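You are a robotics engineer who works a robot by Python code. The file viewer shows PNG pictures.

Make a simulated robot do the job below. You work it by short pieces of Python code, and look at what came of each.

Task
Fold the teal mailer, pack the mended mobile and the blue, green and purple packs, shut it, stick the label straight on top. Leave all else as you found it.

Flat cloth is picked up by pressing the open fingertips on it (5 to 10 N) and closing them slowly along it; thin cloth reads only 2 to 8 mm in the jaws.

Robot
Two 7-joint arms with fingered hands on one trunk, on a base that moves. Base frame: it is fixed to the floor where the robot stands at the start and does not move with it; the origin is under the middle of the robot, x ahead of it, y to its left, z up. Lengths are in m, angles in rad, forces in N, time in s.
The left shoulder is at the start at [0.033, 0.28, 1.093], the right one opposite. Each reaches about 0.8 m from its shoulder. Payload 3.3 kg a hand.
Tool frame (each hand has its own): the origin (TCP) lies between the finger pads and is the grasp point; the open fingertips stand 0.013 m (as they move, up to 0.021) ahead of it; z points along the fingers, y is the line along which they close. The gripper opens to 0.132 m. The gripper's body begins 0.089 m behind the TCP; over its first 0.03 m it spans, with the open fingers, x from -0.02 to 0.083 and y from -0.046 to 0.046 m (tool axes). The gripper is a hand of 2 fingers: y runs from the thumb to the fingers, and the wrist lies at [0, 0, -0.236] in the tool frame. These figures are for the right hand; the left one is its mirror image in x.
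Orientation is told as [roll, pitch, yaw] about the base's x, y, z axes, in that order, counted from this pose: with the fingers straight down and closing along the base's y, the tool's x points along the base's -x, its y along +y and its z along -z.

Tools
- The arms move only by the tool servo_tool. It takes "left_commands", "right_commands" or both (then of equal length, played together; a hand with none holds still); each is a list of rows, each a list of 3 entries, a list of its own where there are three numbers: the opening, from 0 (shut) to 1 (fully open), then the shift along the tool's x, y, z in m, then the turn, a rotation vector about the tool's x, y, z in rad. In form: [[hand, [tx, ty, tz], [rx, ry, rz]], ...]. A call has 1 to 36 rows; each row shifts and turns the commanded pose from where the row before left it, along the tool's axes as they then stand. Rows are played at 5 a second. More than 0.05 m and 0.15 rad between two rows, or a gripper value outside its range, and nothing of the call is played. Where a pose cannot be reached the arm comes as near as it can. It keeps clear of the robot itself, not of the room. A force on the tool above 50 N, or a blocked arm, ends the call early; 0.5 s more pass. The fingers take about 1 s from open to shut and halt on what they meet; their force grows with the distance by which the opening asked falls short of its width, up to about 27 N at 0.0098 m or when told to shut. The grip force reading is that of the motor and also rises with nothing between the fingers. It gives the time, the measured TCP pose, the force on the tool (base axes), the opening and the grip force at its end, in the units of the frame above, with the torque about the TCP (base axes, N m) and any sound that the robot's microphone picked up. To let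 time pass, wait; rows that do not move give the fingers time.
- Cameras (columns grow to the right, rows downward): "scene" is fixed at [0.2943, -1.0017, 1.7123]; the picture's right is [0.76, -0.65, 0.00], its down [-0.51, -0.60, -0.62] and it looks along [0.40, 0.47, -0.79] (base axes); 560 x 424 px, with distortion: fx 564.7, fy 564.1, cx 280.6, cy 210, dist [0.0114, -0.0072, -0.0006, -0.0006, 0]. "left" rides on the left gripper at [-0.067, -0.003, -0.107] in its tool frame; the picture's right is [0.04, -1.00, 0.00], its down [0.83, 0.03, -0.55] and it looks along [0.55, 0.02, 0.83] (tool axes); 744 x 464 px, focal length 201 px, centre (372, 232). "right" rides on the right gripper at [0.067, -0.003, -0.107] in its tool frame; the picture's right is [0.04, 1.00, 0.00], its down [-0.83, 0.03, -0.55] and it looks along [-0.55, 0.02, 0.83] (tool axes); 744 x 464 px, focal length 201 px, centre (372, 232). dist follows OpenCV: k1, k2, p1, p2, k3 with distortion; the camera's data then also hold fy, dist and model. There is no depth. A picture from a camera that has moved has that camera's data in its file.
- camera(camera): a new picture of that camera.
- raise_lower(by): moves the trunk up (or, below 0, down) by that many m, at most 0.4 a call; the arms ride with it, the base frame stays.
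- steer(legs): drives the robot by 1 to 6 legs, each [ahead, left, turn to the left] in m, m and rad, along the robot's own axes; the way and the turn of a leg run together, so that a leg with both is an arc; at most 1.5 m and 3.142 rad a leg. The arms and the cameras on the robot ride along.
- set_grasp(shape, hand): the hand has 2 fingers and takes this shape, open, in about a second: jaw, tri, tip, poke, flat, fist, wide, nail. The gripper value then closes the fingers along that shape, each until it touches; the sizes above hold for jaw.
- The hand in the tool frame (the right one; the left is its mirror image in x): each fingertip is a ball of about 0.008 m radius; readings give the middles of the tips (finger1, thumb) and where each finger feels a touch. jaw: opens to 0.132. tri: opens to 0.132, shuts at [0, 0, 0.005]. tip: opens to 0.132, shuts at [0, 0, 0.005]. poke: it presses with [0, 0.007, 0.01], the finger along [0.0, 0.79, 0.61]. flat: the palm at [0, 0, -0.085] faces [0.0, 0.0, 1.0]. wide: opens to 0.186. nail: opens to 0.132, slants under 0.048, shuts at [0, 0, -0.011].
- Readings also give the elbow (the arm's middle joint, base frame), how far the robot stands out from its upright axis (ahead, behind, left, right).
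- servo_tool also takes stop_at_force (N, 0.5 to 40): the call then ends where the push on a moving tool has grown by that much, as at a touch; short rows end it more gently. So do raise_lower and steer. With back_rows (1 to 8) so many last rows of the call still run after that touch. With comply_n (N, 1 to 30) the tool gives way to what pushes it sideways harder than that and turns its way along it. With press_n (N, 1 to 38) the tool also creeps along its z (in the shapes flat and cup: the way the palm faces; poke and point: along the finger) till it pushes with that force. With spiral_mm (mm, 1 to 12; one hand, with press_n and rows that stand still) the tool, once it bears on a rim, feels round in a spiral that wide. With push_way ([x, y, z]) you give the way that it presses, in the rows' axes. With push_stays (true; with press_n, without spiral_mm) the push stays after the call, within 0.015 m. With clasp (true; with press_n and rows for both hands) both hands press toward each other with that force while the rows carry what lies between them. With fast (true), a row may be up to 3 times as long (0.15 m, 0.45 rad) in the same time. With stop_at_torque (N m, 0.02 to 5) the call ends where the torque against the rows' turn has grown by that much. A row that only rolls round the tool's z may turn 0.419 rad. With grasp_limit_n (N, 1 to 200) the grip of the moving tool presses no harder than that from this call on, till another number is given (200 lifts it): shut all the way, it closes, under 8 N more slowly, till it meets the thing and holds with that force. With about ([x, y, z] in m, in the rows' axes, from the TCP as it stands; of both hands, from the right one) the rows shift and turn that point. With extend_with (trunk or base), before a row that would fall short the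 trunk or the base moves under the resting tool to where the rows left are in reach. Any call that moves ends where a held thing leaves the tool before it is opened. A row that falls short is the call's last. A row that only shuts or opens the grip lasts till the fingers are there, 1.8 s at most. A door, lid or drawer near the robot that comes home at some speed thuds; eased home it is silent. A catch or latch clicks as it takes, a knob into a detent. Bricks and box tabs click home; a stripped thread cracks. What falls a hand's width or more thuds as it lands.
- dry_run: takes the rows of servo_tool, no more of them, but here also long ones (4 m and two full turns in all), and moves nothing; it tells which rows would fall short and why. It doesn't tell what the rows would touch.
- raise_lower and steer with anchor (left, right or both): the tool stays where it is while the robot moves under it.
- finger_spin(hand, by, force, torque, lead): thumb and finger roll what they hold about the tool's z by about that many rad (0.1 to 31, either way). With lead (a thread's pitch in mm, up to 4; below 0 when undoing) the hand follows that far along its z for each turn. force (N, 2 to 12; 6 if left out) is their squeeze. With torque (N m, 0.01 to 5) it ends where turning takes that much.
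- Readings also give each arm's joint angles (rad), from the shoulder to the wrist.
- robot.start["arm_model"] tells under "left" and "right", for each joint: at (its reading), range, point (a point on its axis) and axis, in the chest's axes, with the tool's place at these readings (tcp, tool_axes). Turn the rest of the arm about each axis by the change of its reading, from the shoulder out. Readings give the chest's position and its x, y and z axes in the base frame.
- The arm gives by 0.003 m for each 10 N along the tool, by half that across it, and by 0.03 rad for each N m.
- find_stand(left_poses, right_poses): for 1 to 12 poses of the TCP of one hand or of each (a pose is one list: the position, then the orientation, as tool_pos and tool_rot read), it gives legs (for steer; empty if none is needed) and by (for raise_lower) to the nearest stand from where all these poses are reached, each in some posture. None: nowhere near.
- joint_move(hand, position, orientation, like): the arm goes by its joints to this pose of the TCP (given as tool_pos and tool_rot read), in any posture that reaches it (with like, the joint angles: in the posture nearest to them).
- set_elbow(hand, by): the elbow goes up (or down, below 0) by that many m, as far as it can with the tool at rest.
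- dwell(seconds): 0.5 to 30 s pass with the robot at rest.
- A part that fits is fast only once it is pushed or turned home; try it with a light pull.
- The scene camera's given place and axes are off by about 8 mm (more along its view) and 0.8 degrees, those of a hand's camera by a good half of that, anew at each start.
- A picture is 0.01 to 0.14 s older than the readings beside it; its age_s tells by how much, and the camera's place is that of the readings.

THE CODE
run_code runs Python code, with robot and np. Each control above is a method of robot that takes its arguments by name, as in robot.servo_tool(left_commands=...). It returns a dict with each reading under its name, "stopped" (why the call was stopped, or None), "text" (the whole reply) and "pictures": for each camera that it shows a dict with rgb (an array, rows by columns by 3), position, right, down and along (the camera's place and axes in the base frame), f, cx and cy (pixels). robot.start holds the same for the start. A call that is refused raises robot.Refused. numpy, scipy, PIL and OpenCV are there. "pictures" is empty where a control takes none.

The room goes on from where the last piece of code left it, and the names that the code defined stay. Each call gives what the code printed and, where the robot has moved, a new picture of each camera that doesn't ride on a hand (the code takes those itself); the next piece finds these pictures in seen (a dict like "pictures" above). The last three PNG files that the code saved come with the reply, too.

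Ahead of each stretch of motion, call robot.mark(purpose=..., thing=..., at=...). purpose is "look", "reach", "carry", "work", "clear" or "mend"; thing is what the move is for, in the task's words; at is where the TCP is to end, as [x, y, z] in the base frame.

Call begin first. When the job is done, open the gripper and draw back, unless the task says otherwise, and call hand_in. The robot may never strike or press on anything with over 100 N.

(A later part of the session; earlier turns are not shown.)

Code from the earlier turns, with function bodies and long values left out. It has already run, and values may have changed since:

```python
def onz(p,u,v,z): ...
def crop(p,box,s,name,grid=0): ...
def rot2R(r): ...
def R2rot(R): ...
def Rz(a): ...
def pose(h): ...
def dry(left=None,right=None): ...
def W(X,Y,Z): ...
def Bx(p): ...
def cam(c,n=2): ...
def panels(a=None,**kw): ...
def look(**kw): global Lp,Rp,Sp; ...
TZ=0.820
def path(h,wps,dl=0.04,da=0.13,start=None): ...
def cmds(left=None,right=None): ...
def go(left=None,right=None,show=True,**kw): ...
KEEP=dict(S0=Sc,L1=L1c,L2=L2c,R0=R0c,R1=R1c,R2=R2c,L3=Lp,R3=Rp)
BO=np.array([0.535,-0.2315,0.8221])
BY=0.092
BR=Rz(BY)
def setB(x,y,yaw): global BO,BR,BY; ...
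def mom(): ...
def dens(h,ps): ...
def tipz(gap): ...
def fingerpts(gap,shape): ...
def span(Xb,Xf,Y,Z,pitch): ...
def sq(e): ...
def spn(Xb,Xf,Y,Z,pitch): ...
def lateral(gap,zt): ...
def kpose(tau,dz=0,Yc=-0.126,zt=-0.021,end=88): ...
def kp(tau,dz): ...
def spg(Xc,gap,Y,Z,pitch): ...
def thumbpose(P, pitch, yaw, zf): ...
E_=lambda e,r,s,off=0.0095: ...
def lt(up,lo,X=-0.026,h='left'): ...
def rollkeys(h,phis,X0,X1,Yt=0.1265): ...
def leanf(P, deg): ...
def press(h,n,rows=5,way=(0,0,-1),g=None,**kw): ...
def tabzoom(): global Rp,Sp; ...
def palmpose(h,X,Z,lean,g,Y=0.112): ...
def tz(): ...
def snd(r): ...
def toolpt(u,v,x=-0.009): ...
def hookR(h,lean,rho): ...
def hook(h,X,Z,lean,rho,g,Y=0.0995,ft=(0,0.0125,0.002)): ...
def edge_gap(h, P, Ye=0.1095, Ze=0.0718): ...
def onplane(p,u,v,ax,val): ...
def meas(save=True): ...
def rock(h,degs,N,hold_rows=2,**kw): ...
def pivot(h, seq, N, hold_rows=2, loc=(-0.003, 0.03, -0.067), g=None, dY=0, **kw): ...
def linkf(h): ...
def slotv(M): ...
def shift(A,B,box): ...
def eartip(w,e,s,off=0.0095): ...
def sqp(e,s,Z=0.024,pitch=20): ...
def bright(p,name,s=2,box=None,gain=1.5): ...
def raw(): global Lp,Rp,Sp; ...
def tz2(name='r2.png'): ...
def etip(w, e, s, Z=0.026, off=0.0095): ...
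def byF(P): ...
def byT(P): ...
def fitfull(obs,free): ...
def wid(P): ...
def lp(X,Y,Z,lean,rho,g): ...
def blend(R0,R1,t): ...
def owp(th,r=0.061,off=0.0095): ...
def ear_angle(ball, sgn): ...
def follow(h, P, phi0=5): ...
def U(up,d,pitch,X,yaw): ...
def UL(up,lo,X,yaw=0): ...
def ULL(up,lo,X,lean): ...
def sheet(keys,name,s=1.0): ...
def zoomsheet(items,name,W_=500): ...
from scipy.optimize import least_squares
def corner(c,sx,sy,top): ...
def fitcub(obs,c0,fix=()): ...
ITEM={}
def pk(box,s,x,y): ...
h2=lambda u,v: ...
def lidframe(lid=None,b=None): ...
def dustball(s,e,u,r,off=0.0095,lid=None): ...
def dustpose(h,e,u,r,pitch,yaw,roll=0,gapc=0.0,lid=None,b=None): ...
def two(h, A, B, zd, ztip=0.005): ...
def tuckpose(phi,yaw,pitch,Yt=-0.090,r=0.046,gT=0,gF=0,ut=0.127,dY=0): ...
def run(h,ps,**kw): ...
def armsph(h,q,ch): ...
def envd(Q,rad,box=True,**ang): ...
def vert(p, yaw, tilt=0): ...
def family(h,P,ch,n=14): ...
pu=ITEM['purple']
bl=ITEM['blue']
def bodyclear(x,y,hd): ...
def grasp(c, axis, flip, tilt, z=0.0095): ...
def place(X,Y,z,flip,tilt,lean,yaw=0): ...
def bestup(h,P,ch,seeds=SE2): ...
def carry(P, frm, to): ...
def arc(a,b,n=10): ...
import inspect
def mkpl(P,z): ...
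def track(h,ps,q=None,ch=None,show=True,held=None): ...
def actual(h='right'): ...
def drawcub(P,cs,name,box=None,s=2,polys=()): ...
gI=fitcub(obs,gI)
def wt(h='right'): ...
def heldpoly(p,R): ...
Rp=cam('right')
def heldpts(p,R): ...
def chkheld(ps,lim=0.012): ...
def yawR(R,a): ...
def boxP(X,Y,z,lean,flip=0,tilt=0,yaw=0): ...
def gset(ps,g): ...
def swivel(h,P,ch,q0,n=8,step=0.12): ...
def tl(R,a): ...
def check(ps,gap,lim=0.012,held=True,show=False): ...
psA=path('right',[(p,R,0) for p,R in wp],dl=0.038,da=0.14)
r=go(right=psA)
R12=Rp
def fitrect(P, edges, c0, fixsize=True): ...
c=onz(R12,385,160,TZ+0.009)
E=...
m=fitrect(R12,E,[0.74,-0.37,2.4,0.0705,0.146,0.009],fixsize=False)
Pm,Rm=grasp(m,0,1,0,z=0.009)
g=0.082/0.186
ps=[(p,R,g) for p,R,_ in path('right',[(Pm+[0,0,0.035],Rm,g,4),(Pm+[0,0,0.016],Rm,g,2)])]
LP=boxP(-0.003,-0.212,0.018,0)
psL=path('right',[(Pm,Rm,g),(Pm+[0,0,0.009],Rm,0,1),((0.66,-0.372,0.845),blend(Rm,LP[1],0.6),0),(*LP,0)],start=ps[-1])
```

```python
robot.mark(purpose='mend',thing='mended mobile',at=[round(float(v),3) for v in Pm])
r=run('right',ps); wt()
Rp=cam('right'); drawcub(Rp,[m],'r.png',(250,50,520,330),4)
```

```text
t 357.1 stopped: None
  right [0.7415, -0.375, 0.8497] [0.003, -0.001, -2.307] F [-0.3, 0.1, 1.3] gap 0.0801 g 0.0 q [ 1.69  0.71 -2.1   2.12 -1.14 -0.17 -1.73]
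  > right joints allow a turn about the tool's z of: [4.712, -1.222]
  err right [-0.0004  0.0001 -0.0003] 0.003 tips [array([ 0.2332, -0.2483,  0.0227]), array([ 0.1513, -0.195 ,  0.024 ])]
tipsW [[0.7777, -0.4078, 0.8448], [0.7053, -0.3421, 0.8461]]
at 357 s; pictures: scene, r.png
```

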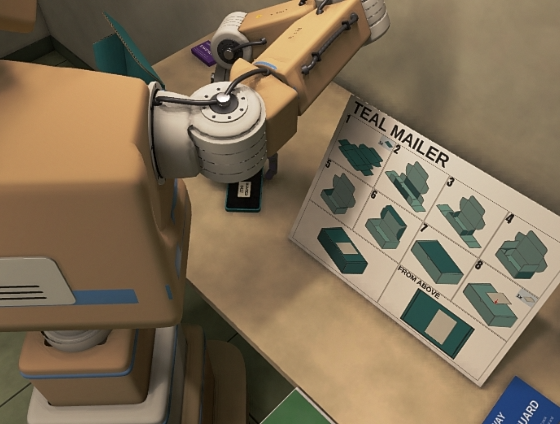

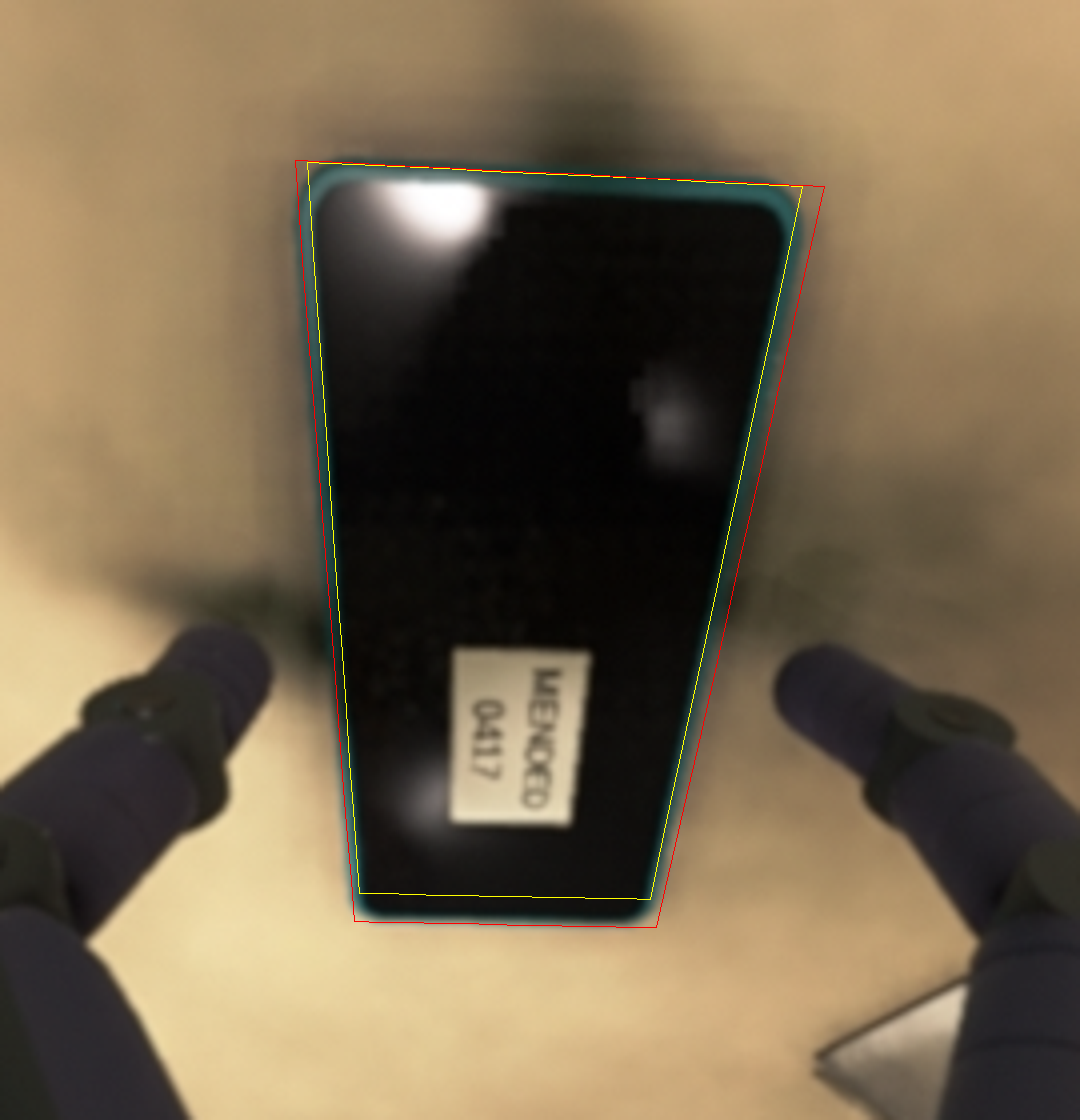

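```python
Pm=Pm-Rm[:,0]*0.001+Rm[:,1]*(-0.0007)
robot.mark(purpose='reach',thing='mended mobile',at=[round(float(v),3) for v in Pm])
r=go(right=path('right',[(Pm+[0,0,0.005],Rm,g,2),(Pm+[0,0,-0.004],Rm,g,4)]),stop_at_force=4.0); wt()
r=press('right',5,rows=8,g=0.0,grasp_limit_n=8); wt(); print(r['right_torque'])
r=press('right',20,rows=6); wt(); print(r['right_torque'])
Rp=cam('right',4); A0=Rp; drawcub(Rp,[m],'r.png',(250,50,520,330),4)
```

```text
t 359.2 stopped: stopped in row 6 (right hand): the force on the tool changed by as much as was asked; the commanded pose now lies on the row's line, as far along as the tool got
  right [0.7403, -0.3739, 0.8336] [0.005, 0.001, -2.308] F [0.1, -0.4, -0.3] gap 0.0804 g 0.1 q [ 1.64  0.7  -2.11  2.08 -1.11 -0.21 -1.75]
  > right_touch: [[-0.0012, 0.0511, 0.0143], -]
  > right joints allow a turn about the tool's z of: [4.712, -1.222]
  > stopped in row 6 (right hand): the force on the tool changed by as much as was asked; the commanded pose now lies on the row's line, as far along as the tool got
  err right [-0.0004  0.0015  0.0036] 0.006 tips [array([ 0.2318, -0.2474,  0.0067]), array([ 0.15  , -0.194 ,  0.0078])]
tipsW [[0.7765, -0.4067, 0.8288], [0.7042, -0.341, 0.8299]]
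t 362.1 stopped: None
  right [0.7405, -0.3741, 0.8333] [0.005, 0.002, -2.306] F [-0.4, -0.5, 6.6] gap 0.0657 g 7.9 q [ 1.64  0.7  -2.1   2.08 -1.11 -0.21 -1.75]
  > left_mean force: [0.05, 0.02, 0.16]
  > right_mean force: [0.16, -0.41, 4.76]
  > right_touch: [[0.0006, 0.0396, 0.0088], [0.0003, -0.0351, 0.0059]]
  > right joints allow a turn about the tool's z of: [4.712, -1.222]
[array([ 0.2271, -0.2444,  0.0063]), array([ 0.1577, -0.1995,  0.0061])] [[-0.0001, 0.0429, 0.0051], [-0.0002, -0.0398, 0.0049]]
tipsW [[0.7723, -0.403, 0.8284], [0.7109, -0.3476, 0.8282]]
[-0.11, -0.11, -0.01]
t 363.5 stopped: None
  right [0.7398, -0.3741, 0.833] [0.005, 0.003, -2.306] F [0.2, -0.7, 17.2] gap 0.0655 g 7.7 q [ 1.63  0.7  -2.1   2.08 -1.11 -0.21 -1.75]
  > left_mean force: [-0.11, -0.25, -0.22]
  > right_mean force: [0.03, -1.45, 17.17]
  > right_touch: [[-0.0015, 0.0423, 0.0099], [-0.0012, -0.0382, 0.0084]]
  > right joints allow a turn about the tool's z of: [4.712, -1.222]
[array([ 0.2274, -0.245 ,  0.0057]), array([ 0.1578, -0.2005,  0.0072])] [[0.0, 0.044, 0.0054], [-0.0005, -0.0386, 0.0035]]
tipsW [[0.7725, -0.4036, 0.8278], [0.7109, -0.3486, 0.8293]]
[-0.14, -0.08, -0.02]
at 364 s; pictures: scene, r.png
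```

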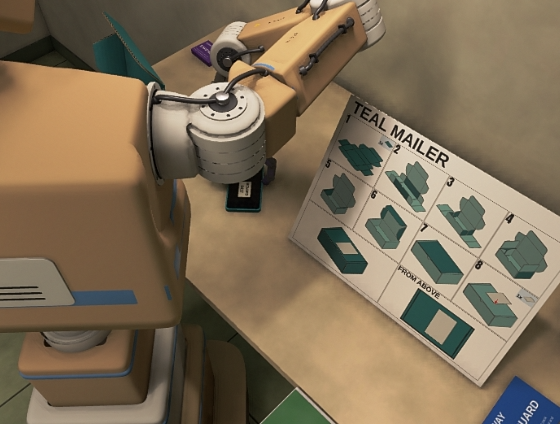

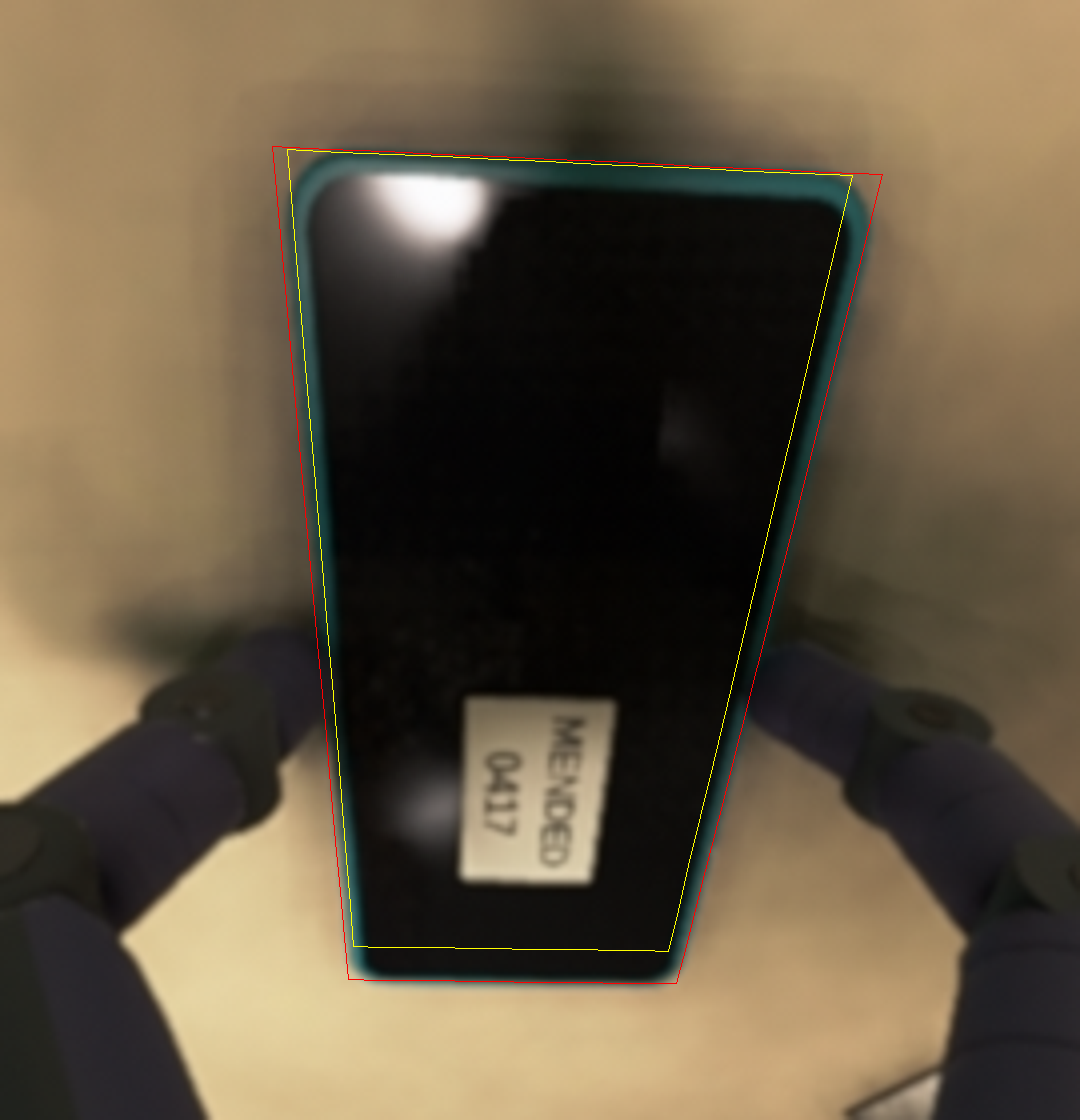

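```python
def edgev(P,u0,u1,v0,v1):
    a=np.array(P['rgb']).astype(float).mean(2)[v0:v1+1,u0:u1].mean(1); d=np.abs(np.diff(a)); d=np.maximum(d-0.25*d.max(),0)
    return float((d*(np.arange(v0,v1)+0.5)).sum()/d.sum())
def stick(P): return np.round([edgev(P,372,396,218,228),edgev(P,370,394,266,277),edgev(P,410,440,92,104)],2)
print('table',stick(A0))
p0,R0=pose('right'); HELD=np.array([R0.T@(corner(m,sx,sy,t)-p0)+[0,0.002,0] for sx in(-1,1) for sy in(-1,1) for t in(0,1)])
robot.mark(purpose='carry',thing='mended mobile',at=[0.591,-0.127,0.85])
pz=pose('right')[0]; 
r=go(right=path('right',[(pz+[0,0,-0.001],Rm,0,1),(pz+[0,0,0.004],Rm,0,1),(pz+[-0.004,0,0.009],Rm,0,1)])); wt()
A1=cam('right',4); print(r['t'],stick(A1))
if not r['stopped']:
    psL=path('right',[((0.66,-0.372,0.844),blend(Rm,LP[1],0.6),0),(*LP,0)],dl=0.03,da=0.11)
    r=go(right=psL); wt(); A2=cam('right',4); print(r['t'],stick(A2))
    drawcub(A2,[],'r.png',polys=heldpoly(*pose('right'))+[BO+V@BR.T for k,V in panels().items() if k in('f','b','oR','oL','lid','dR','tk')])
```

```text
table [224.12 270.01  97.65]
t 364.9 stopped: None
  right [0.7356, -0.3741, 0.8426] [0.0, 0.002, -2.308] F [0.1, 0.0, -1.9] gap 0.0657 g 8.4 q [ 1.66  0.7  -2.09  2.12 -1.13 -0.2  -1.72]
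  > right_touch: [[-0.0006, 0.0368, 0.0058], [-0.0006, -0.0346, 0.0062]]
  > right joints allow a turn about the tool's z of: [4.712, -1.222]
  err right [-0.0002  0.      0.0006] 0.003 tips [array([ 0.2222, -0.2451,  0.0155]), array([ 0.1522, -0.2001,  0.0158])]
tipsW [[0.7673, -0.4029, 0.8376], [0.7054, -0.3473, 0.8379]]
364.9 [222.97 267.29  97.71]
t 367.1 stopped: None
  right [0.5494, -0.3333, 0.8469] [-0.005, 0.0, -1.737] F [-0.2, 0.3, -2.5] gap 0.0656 g 8.1 q [ 1.58  0.03 -1.98  2.18 -1.23 -0.24 -1.53]
  > right_touch: [[0.0, 0.0367, 0.0066], [0.0002, -0.0338, 0.0065]]
  > right joints allow a turn about the tool's z of: [4.538, -1.396]
  err right [-0.0009  0.001   0.0018] 0.008 tips [array([ 0.0384, -0.2113,  0.0201]), array([-0.0444, -0.2114,  0.0203])]
tipsW [[0.5912, -0.3402, 0.8422], [0.5095, -0.3271, 0.8424]]
367.1 [222.58 266.76  98.26]
at 367 s; pictures: scene, r.png
```

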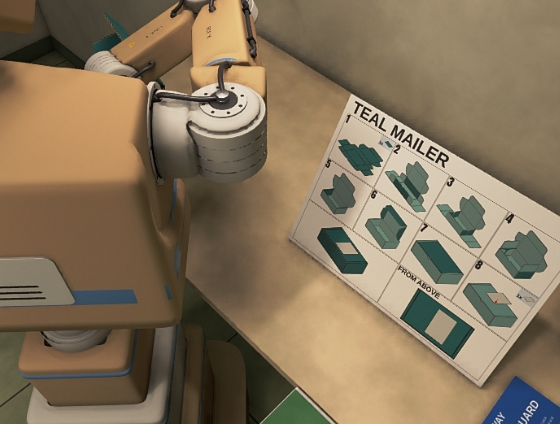

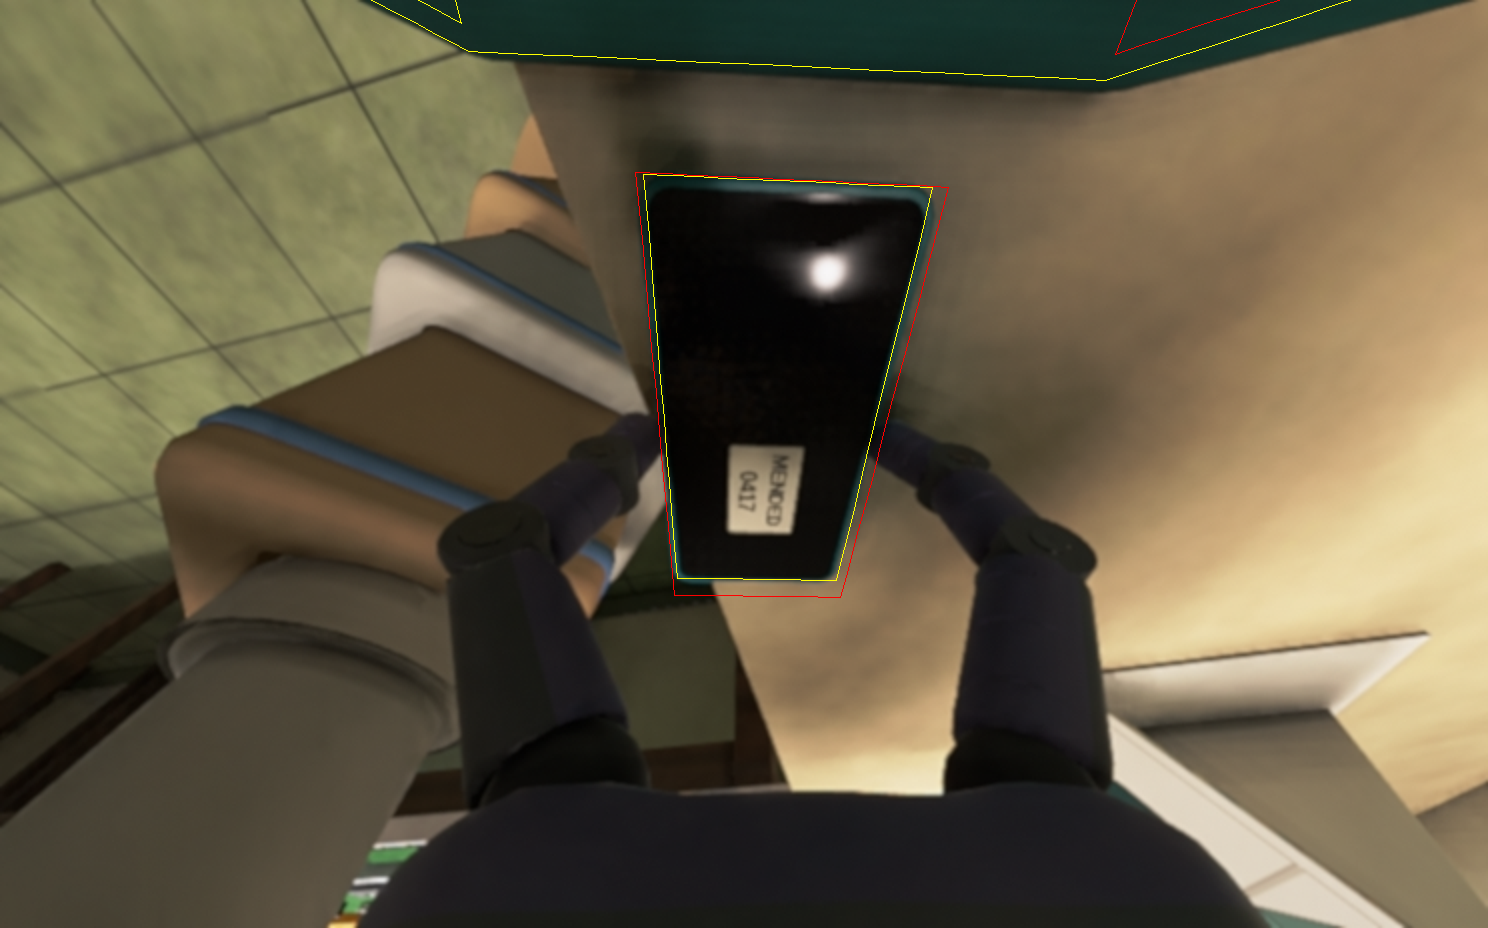

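```python
robot.mark(purpose='mend',thing='mended mobile',at=[0.56,-0.336,0.834])
Pq,Rq=boxP(0.008,-0.212,0.0075,0)
r=go(right=path('right',[(Pq+[-0.002,0,0.004],Rq,0,1),(Pq+[0,0,0.001],Rq,0,1)]))
r=press('right',12,rows=6,grasp_limit_n=3); wt()
r=press('right',8,rows=3,grasp_limit_n=8); wt()
A3=cam('right',4); print(stick(A3))
drawcub(A3,[],'r.png',polys=heldpoly(*pose('right'))+[BO+V@BR.T for k,V in panels().items() if k in('f','b','oR','oL','lid','dR','tk')])
def inpath(z0,zend,Y=0,tl_=-10):
    wp=[boxP(0.005,-0.212,z0+0.02,0),boxP(-0.007,-0.212,0.068,1),boxP(-0.024,-0.202,0.106,3),boxP(-0.044,-0.162,0.116,5,tilt=-2),boxP(-0.048,-0.116,0.118,7,tilt=-4),boxP(-0.046,-0.070,0.118,7,tilt=-6),boxP(-0.034,-0.026,0.117,8,tilt=-8),boxP(-0.017,Y+0.0,0.099,8,tilt=tl_),boxP(-0.003,Y,0.068,8,tilt=tl_),boxP(0.004,Y,zend+0.024,8,tilt=tl_),boxP(0.005,Y,zend+0.008,8,tilt=tl_),boxP(0.005,Y,zend,7.5,tilt=tl_)]
    return dens('right',[(p,R,0) for p,R in wp])
psB=inpath(0.008,0.018); print(len(psB)); check(psB,0.066); dry(right=psB)
```

```text
t 368.5 stopped: None
  right [0.5608, -0.3348, 0.8368] [-0.003, -0.002, -1.729] F [-0.2, 0.5, -1.8] gap 0.0656 g 7.7 q [ 1.56  0.07 -2.01  2.17 -1.21 -0.26 -1.6 ]
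  > right_touch: [[-0.0002, 0.0377, 0.0062], [-0.0011, -0.0338, 0.0062]]
  > right joints allow a turn about the tool's z of: [4.538, -1.396]
  err right [-0.0003  0.0013  0.0012] 0.004 tips [array([ 0.0499, -0.2106,  0.0101]), array([-0.0329, -0.2114,  0.0101])]
t 370.0 stopped: None
  right [0.5601, -0.3349, 0.8338] [-0.002, -0.002, -1.729] F [-0.6, -1.4, 12.0] gap 0.0662 g 2.8 q [ 1.56  0.06 -2.02  2.16 -1.21 -0.27 -1.6 ]
  > left_mean force: [-0.1, -0.01, -0.15]
  > right_mean force: [-0.09, -0.44, 8.03]
  > right_touch: [[-0.0004, 0.0407, 0.0093], [-0.0004, -0.0391, 0.0083]]
  > right joints allow a turn about the tool's z of: [4.538, -1.396]
[array([ 0.0498, -0.2112,  0.0072]), array([-0.0336, -0.2116,  0.0071])] [[-0.0003, 0.043, 0.0044], [-0.0005, -0.0404, 0.0047]]
tipsW [[0.6025, -0.342, 0.8293], [0.5201, -0.329, 0.8292]]
t 370.8 stopped: None
  right [0.56, -0.3349, 0.834] [0.0, -0.002, -1.729] F [-0.1, -0.2, 6.3] gap 0.0654 g 7.8 q [ 1.56  0.06 -2.01  2.16 -1.21 -0.27 -1.6 ]
  > left_mean force: [-0.26, 0.04, -0.01]
  > right_mean force: [-0.69, -0.92, 7.93]
  > right_touch: [[0.0002, 0.0401, 0.0079], [-0.0002, -0.0351, 0.0054]]
  > right joints allow a turn about the tool's z of: [4.538, -1.396]
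[array([ 0.0495, -0.2111,  0.0068]), array([-0.0337, -0.2116,  0.0072])] [[-0.0001, 0.0428, 0.0051], [-0.0005, -0.0404, 0.0047]]
tipsW [[0.6022, -0.3418, 0.8289], [0.52, -0.329, 0.8293]]
[223.8  269.39  94.71]
12
  arm 8 [ 0.583 -0.126  0.895] box 0.034 e0.000 [ 1.76 -0.29 -2.03  1.35 -1.16  0.06 -2.02]
  arm 9 [ 0.59  -0.127  0.869] box 0.021 e0.000 [ 1.7  -0.28 -2.08  1.32 -1.11  0.02 -2.04]
  arm 10 [ 0.591 -0.127  0.853] box 0.019 e0.000 [ 1.66 -0.29 -2.11  1.29 -1.09  0.   -2.05]
  arm 11 [ 0.591 -0.127  0.845] box 0.018 e0.000 [ 1.64 -0.29 -2.12  1.27 -1.07 -0.01 -2.06]
   right 10 base:Ttip11 f:Tmid8
   right 11 base:Ttip4 f:Tmid8 table:Ttip7
  held 10 {'base': 0.002, 'table': 0.004}
  held 11 {'base': 0.0, 'table': 0.0}
DRY 12 right hand would fall short: row 7 (row 7: the arm would meet the robot's body; short by 0.023 m and 0.017 rad; another posture of the arm reaches the last pose; with extend_with the robot looks for a place from which the rows are in reach)
right fingertips at the last pose, as now bent (base frame): [[0.633, -0.133, 0.846], [0.552, -0.12, 0.835]]
at 371 s; pictures: scene, r.png
```

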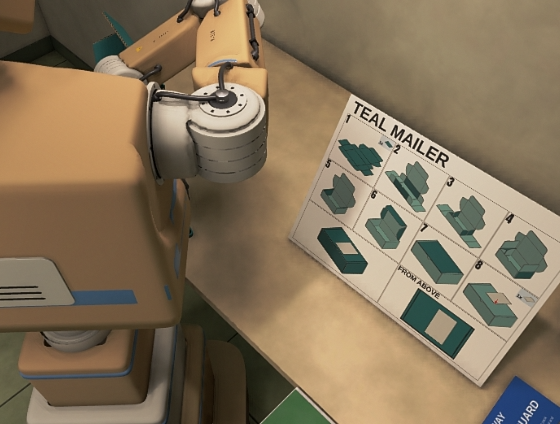

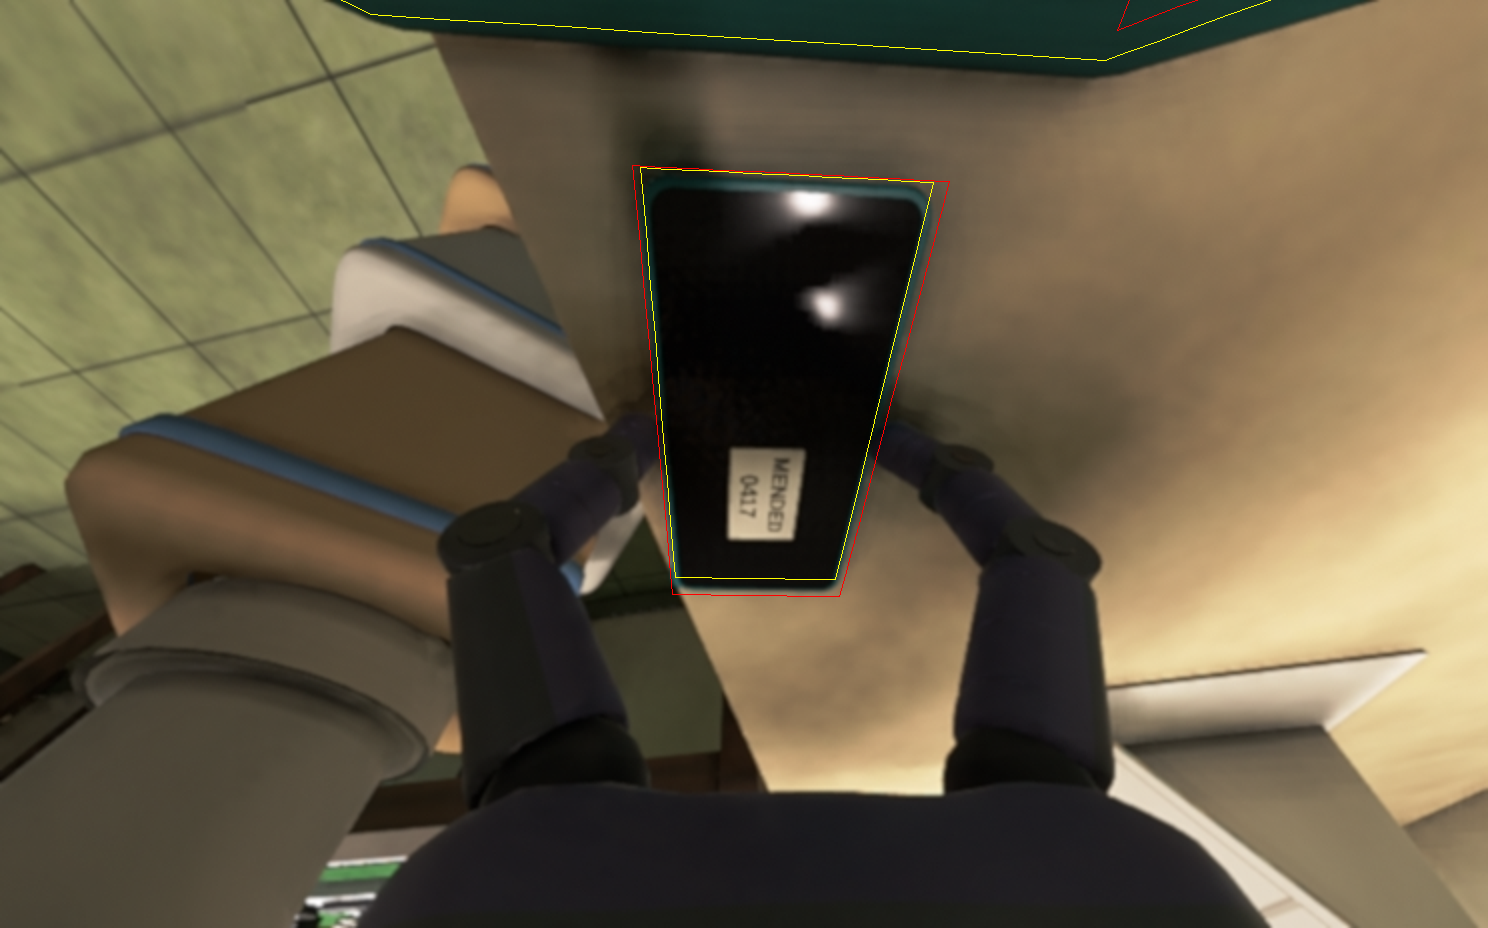

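```python
def inpath(z0,zend,Y=0,tl_=-10,v=0):
    t5,t6,t7=[(-5,-8,-11),(-6,-10,-13),(-4,-7,-10)][v]
    wp=[boxP(0.005,-0.212,z0+0.02,0),boxP(-0.007,-0.212,0.068,1),boxP(-0.024,-0.203,0.106,3),boxP(-0.043,-0.163,0.116,5,tilt=-2),boxP(-0.047,-0.117,0.118,7,tilt=t5),boxP(-0.043,-0.071,0.118,7,tilt=t6),boxP(-0.030,-0.028,0.116,7,tilt=t7),boxP(-0.015,Y-0.002,0.098,7.5,tilt=min(tl_,t7)),boxP(-0.003,Y,0.068,8,tilt=min(tl_,t7+1)),boxP(0.004,Y,zend+0.024,8,tilt=tl_),boxP(0.005,Y,zend+0.008,8,tilt=tl_),boxP(0.005,Y,zend,7.5,tilt=tl_)]
    return dens('right',[(p,R,0) for p,R in wp])
for v in range(3):
    psB=inpath(0.008,0.018,v=v); r=robot.dry_run(**cmds(right=psB)[1]); print(v,len(psB),r['text'][:170])
psB=inpath(0.008,0.018,v=0); check(psB,0.066)
```

```text
0 12 every row is in reach
right fingertips at the last pose, as now bent (base frame): [[0.633, -0.133, 0.846], [0.552, -0.12, 0.835]]
1 12 every row is in reach
right fingertips at the last pose, as now bent (base frame): [[0.633, -0.134, 0.846], [0.552, -0.12, 0.835]]
2 12 every row is in reach
right fingertips at the last pose, as now bent (base frame): [[0.634, -0.133, 0.846], [0.552, -0.12, 0.835]]
  arm 8 [ 0.583 -0.126  0.895] box 0.034 e0.000 [ 1.76 -0.28 -2.02  1.34 -1.16  0.05 -2.02]
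  arm 9 [ 0.59  -0.127  0.869] box 0.021 e0.000 [ 1.7  -0.28 -2.07  1.31 -1.12  0.01 -2.05]
  arm 10 [ 0.591 -0.127  0.853] box 0.019 e0.000 [ 1.66 -0.29 -2.1   1.28 -1.1  -0.   -2.06]
  arm 11 [ 0.591 -0.127  0.845] box 0.018 e0.000 [ 1.64 -0.29 -2.11  1.27 -1.08 -0.01 -2.07]
   right 10 base:Ttip11 f:Tmid8
   right 11 base:Ttip4 f:Tmid8 table:Ttip7
  held 10 {'base': 0.002, 'table': 0.004}
  held 11 {'base': 0.0, 'table': 0.0}
at 371 s; pictures: scene
```

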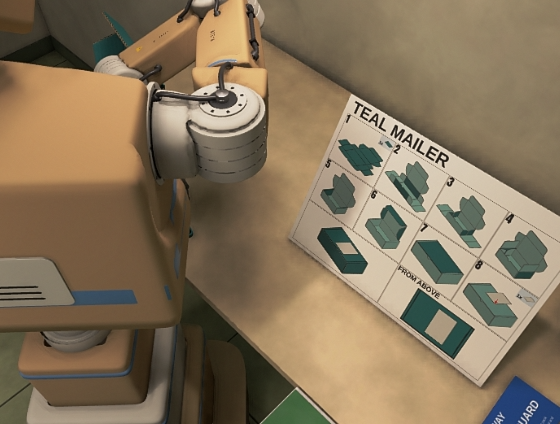

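```python
robot.mark(purpose='carry',thing='mended mobile',at=[0.591,-0.127,0.845])
r=go(right=psB); actual(); wt()
look(); drawcub(Rp,[],'r.png',polys=heldpoly(*pose('right'))+[BO+V@BR.T for k,V in panels().items() if k in('f','b','iR','iL','base')])
```

```text
t 373.7 stopped: None
  right [0.5911, -0.1284, 0.8454] [0.136, 0.174, -1.707] F [0.0, -0.7, 0.0] gap 0.0607 g 8.6 q [ 1.62 -0.28 -2.06  1.28 -1.13 -0.06 -2.08]
  > right joints allow a turn about the tool's z of: [5.236, -0.349]
  err right [-0.0001 -0.0013  0.0004] 0.003 tips [array([ 0.0438, -0.0015,  0.0239]), array([-0.031 , -0.0017,  0.0139])]
elbow [0.6587, -0.3154, 1.234] arm {'card': 0.236, 'wall': 0.385, 'table': 0.153, 'box': 0.022} hand {'card': 0.398, 'wall': 0.459, 'table': 0.012, 'box': 0.029} chest [0.3367, -0.4305, 1.2371]
tipsW [[0.63, -0.1339, 0.846], [0.5562, -0.1223, 0.836]]
at 374 s; pictures: scene, l.png, s.png, r.png
```

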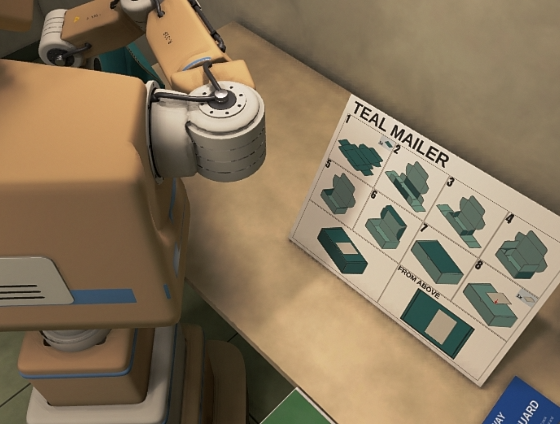

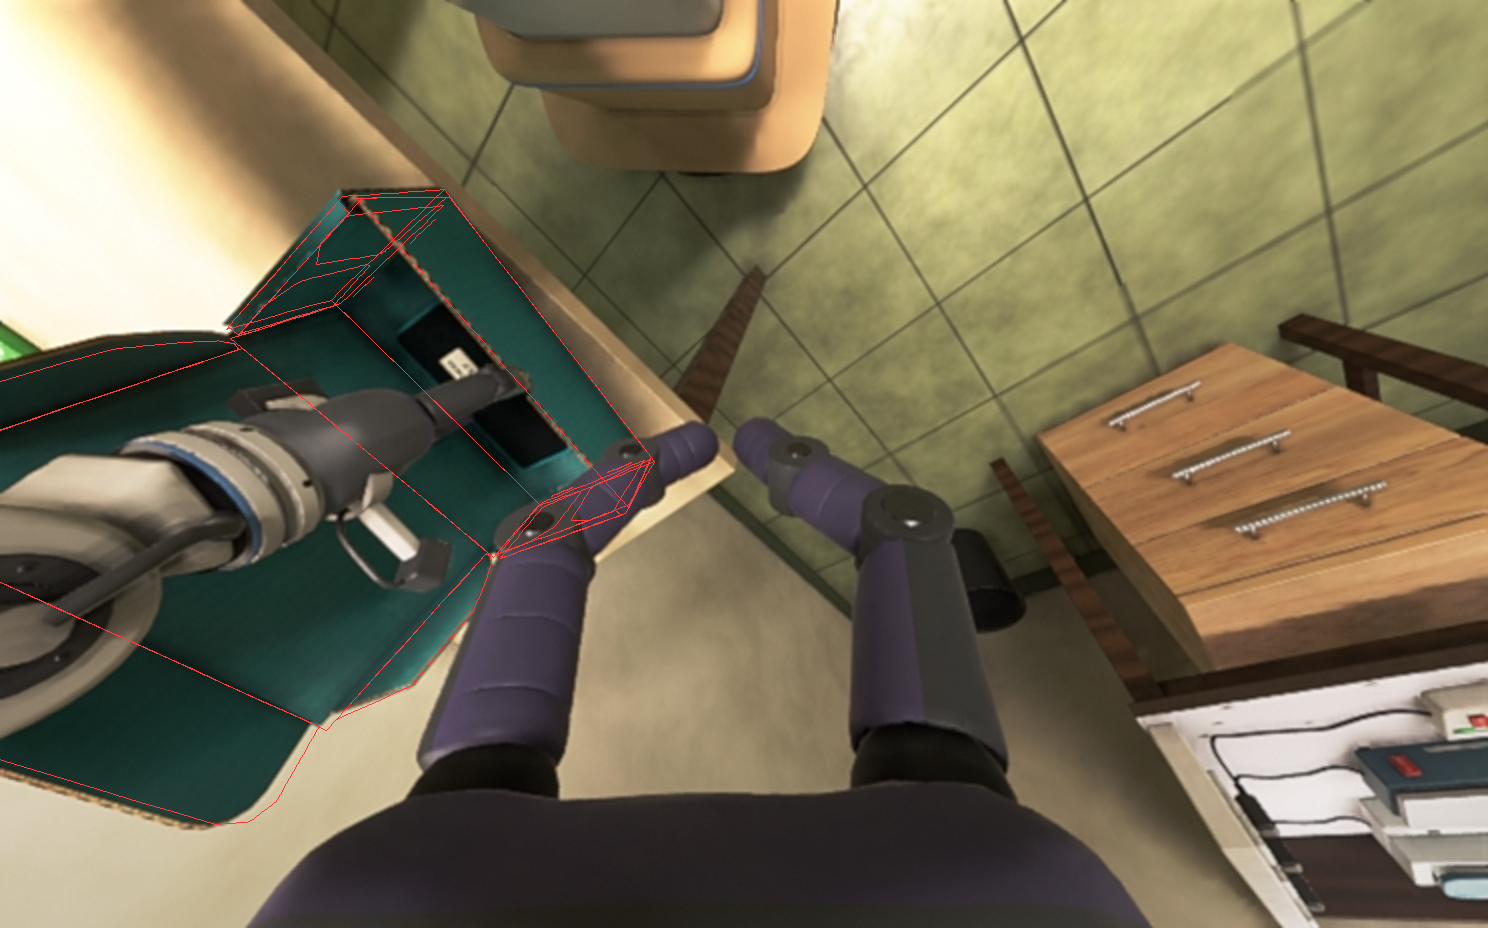

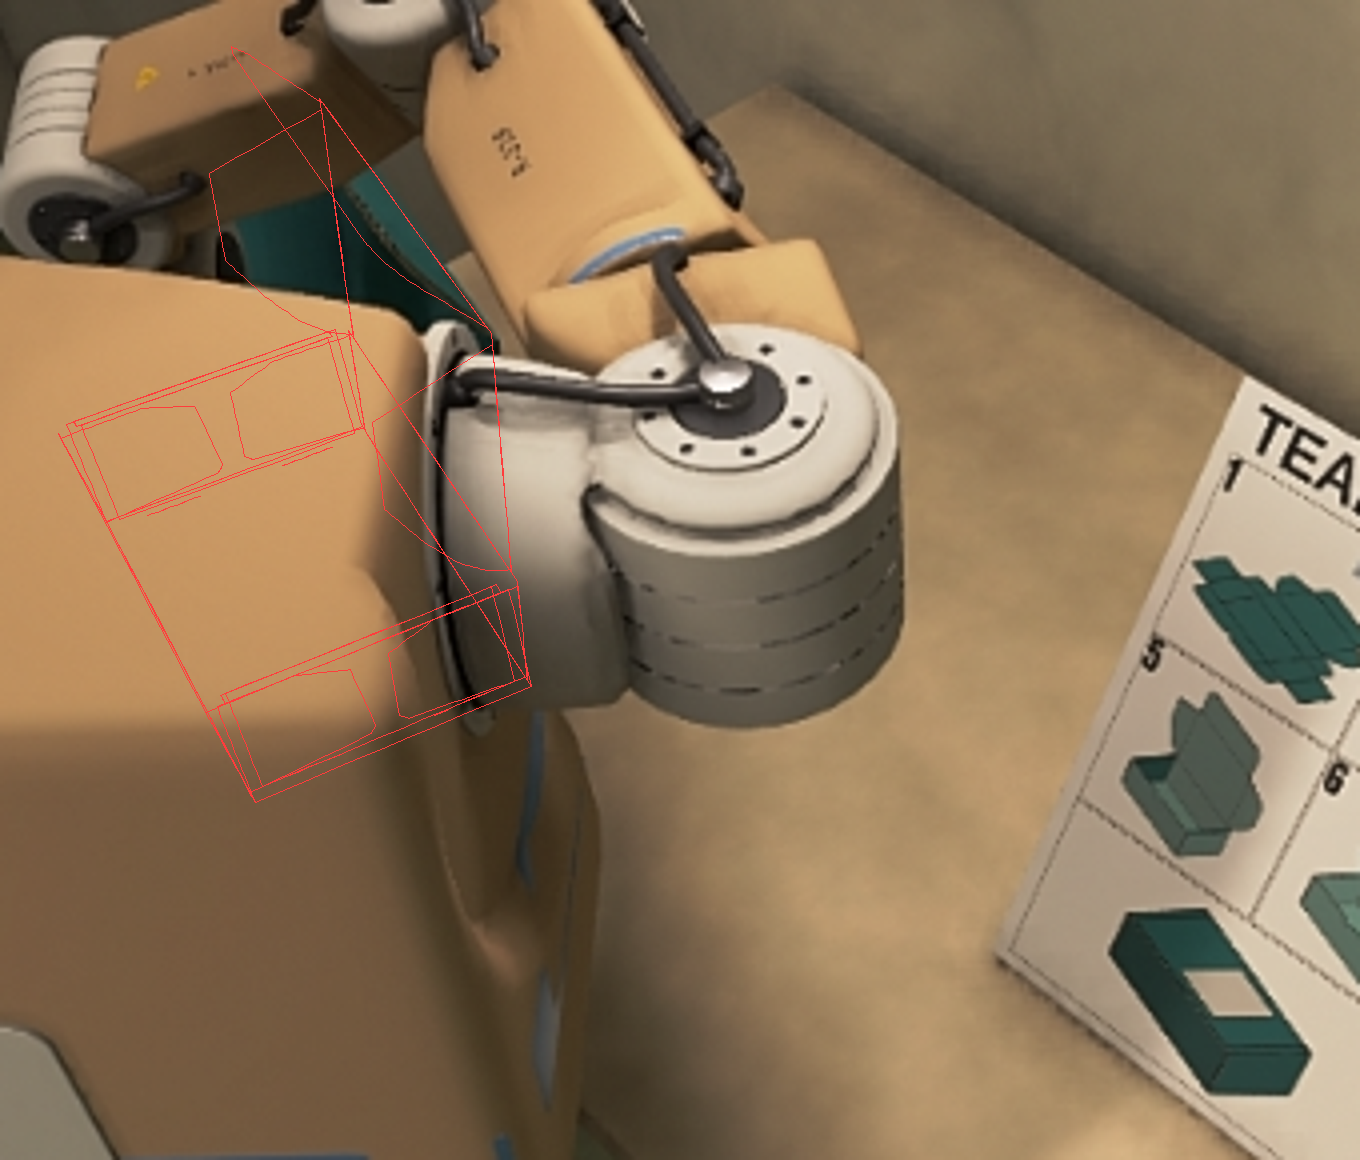

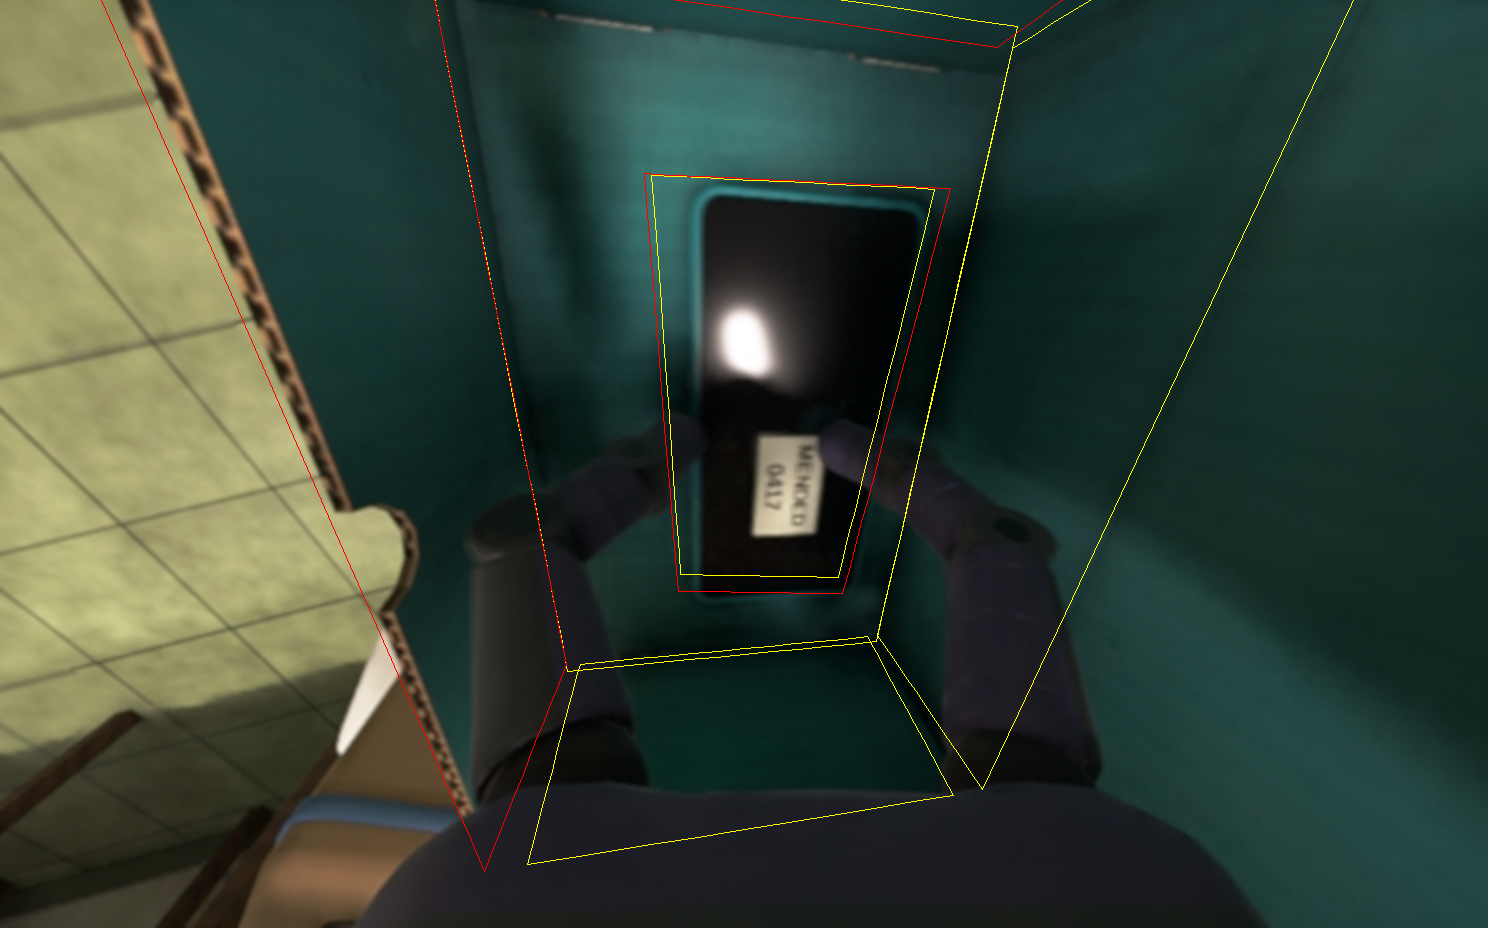

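```python
Rp=cam('right'); bright(Rp,'r.png'); KEEP['R13']=Rp
print([Bx(onz(Rp,u,v,0.8221+0.010)).round(4) for u,v in [(347,110),(349,280),(465,120),(427,280),(400,96),(385,299)]])
print([Bx(onz(Rp,u,v,0.8221+0.001)).round(4) for u,v in [(277,8),(327,15),(432,30),(470,35)]])
print(bl, ITEM)
```

```text
[array([-0.0153,  0.0632,  0.01  ]), array([-0.0152, -0.0516,  0.01  ]), array([0.0559, 0.062 , 0.01  ]), array([ 0.0501, -0.0565,  0.01  ]), array([0.0141, 0.0716, 0.01  ]), array([ 0.0151, -0.0736,  0.01  ])]
[array([-0.0481,  0.1051,  0.001 ]), array([-0.0244,  0.105 ,  0.001 ]), array([0.0315, 0.1046, 0.001 ]), array([0.0541, 0.1046, 0.001 ])]
[ 0.7399 -1.0325  0.1436  0.1633  0.0891  0.0081] {'green': array([ 1.0145, -0.4533, -0.1527,  0.1086,  0.0535,  0.0133]), 'mobile': array([ 1.0264, -0.6898,  0.0195,  0.0622,  0.1334,  0.0082]), 'purple': array([0.9308, 0.0182, 0.0289, 0.053 , 0.0725, 0.0132]), 'blue': array([ 0.7399, -1.0325,  0.1436,  0.1633,  0.0891,  0.0081])}
at 377 s; pictures: r.png
```

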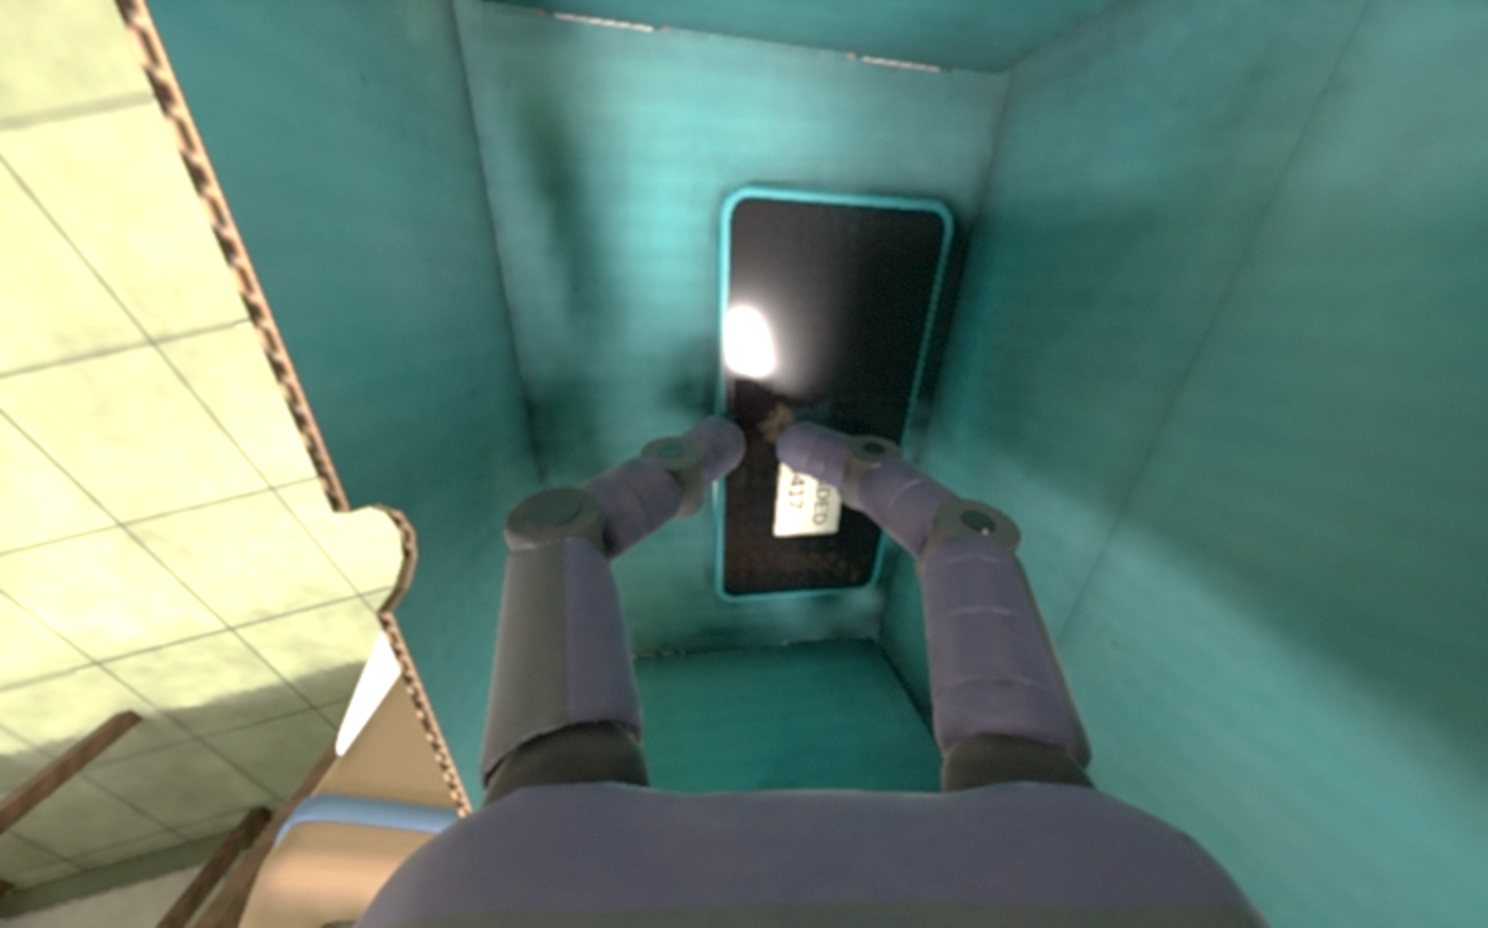

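```python
BO_=W(0.002,-0.003,0); setB(BO_[0],BO_[1],BY); print(BO)
Pg,Rg=grasp(gI,1,1,-10,z=0.0105); print(Pg,Rg)
gg=0.070/0.186
wp=[(*boxP(-0.002,0.003,0.05,8,tilt=-10),0.05),(*boxP(-0.016,0,0.088,7.5,tilt=-11),0.05),(*boxP(-0.028,-0.028,0.10,7,tilt=-11),0.05),(*boxP(-0.036,-0.071,0.10,6,tilt=-8),0.1),(*boxP(-0.038,-0.117,0.10,5,tilt=-5),0.15),(*boxP(-0.030,-0.163,0.10,3,tilt=-2),0.2),(*boxP(0.01,-0.212,0.098,0,yaw=-8),0.26)]
R1_=wp[-1][1]
wp+=[((0.66,-0.368,0.915),blend(R1_,Rg,0.3),gg),((0.80,-0.375,0.90),blend(R1_,Rg,0.65),gg),((0.93,-0.405,0.888),blend(R1_,Rg,0.92),gg),((0.995,-0.443,0.872),Rg,gg),(Pg+[-0.003,0,0.022],Rg,gg)]
psO=path('right',wp,dl=0.045,da=0.14); print(len(psO))
check(psO,None,held=False); dry(right=psO+[(Pg,Rg,gg)])
Pu=[grasp(pu,ax,fl,t,z=0.0105) for ax,fl,t in [(0,0,-30),(0,1,30)]]
def p6(P): return [float(v) for v in np.r_[P[0],R2rot(P[1])]] if 'R2rot' in globals() else None
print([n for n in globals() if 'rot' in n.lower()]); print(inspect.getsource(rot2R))
```

```text
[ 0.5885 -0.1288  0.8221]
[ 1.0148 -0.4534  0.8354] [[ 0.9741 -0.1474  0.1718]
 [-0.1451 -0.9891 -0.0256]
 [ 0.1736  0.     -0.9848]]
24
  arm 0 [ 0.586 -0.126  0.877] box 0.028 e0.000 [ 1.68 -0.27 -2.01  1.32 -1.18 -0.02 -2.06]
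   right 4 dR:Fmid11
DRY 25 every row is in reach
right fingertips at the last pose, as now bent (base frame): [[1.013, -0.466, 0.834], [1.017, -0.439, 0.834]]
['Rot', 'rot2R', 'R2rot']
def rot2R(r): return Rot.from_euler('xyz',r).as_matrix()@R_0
at 379 s; pictures: scene
```

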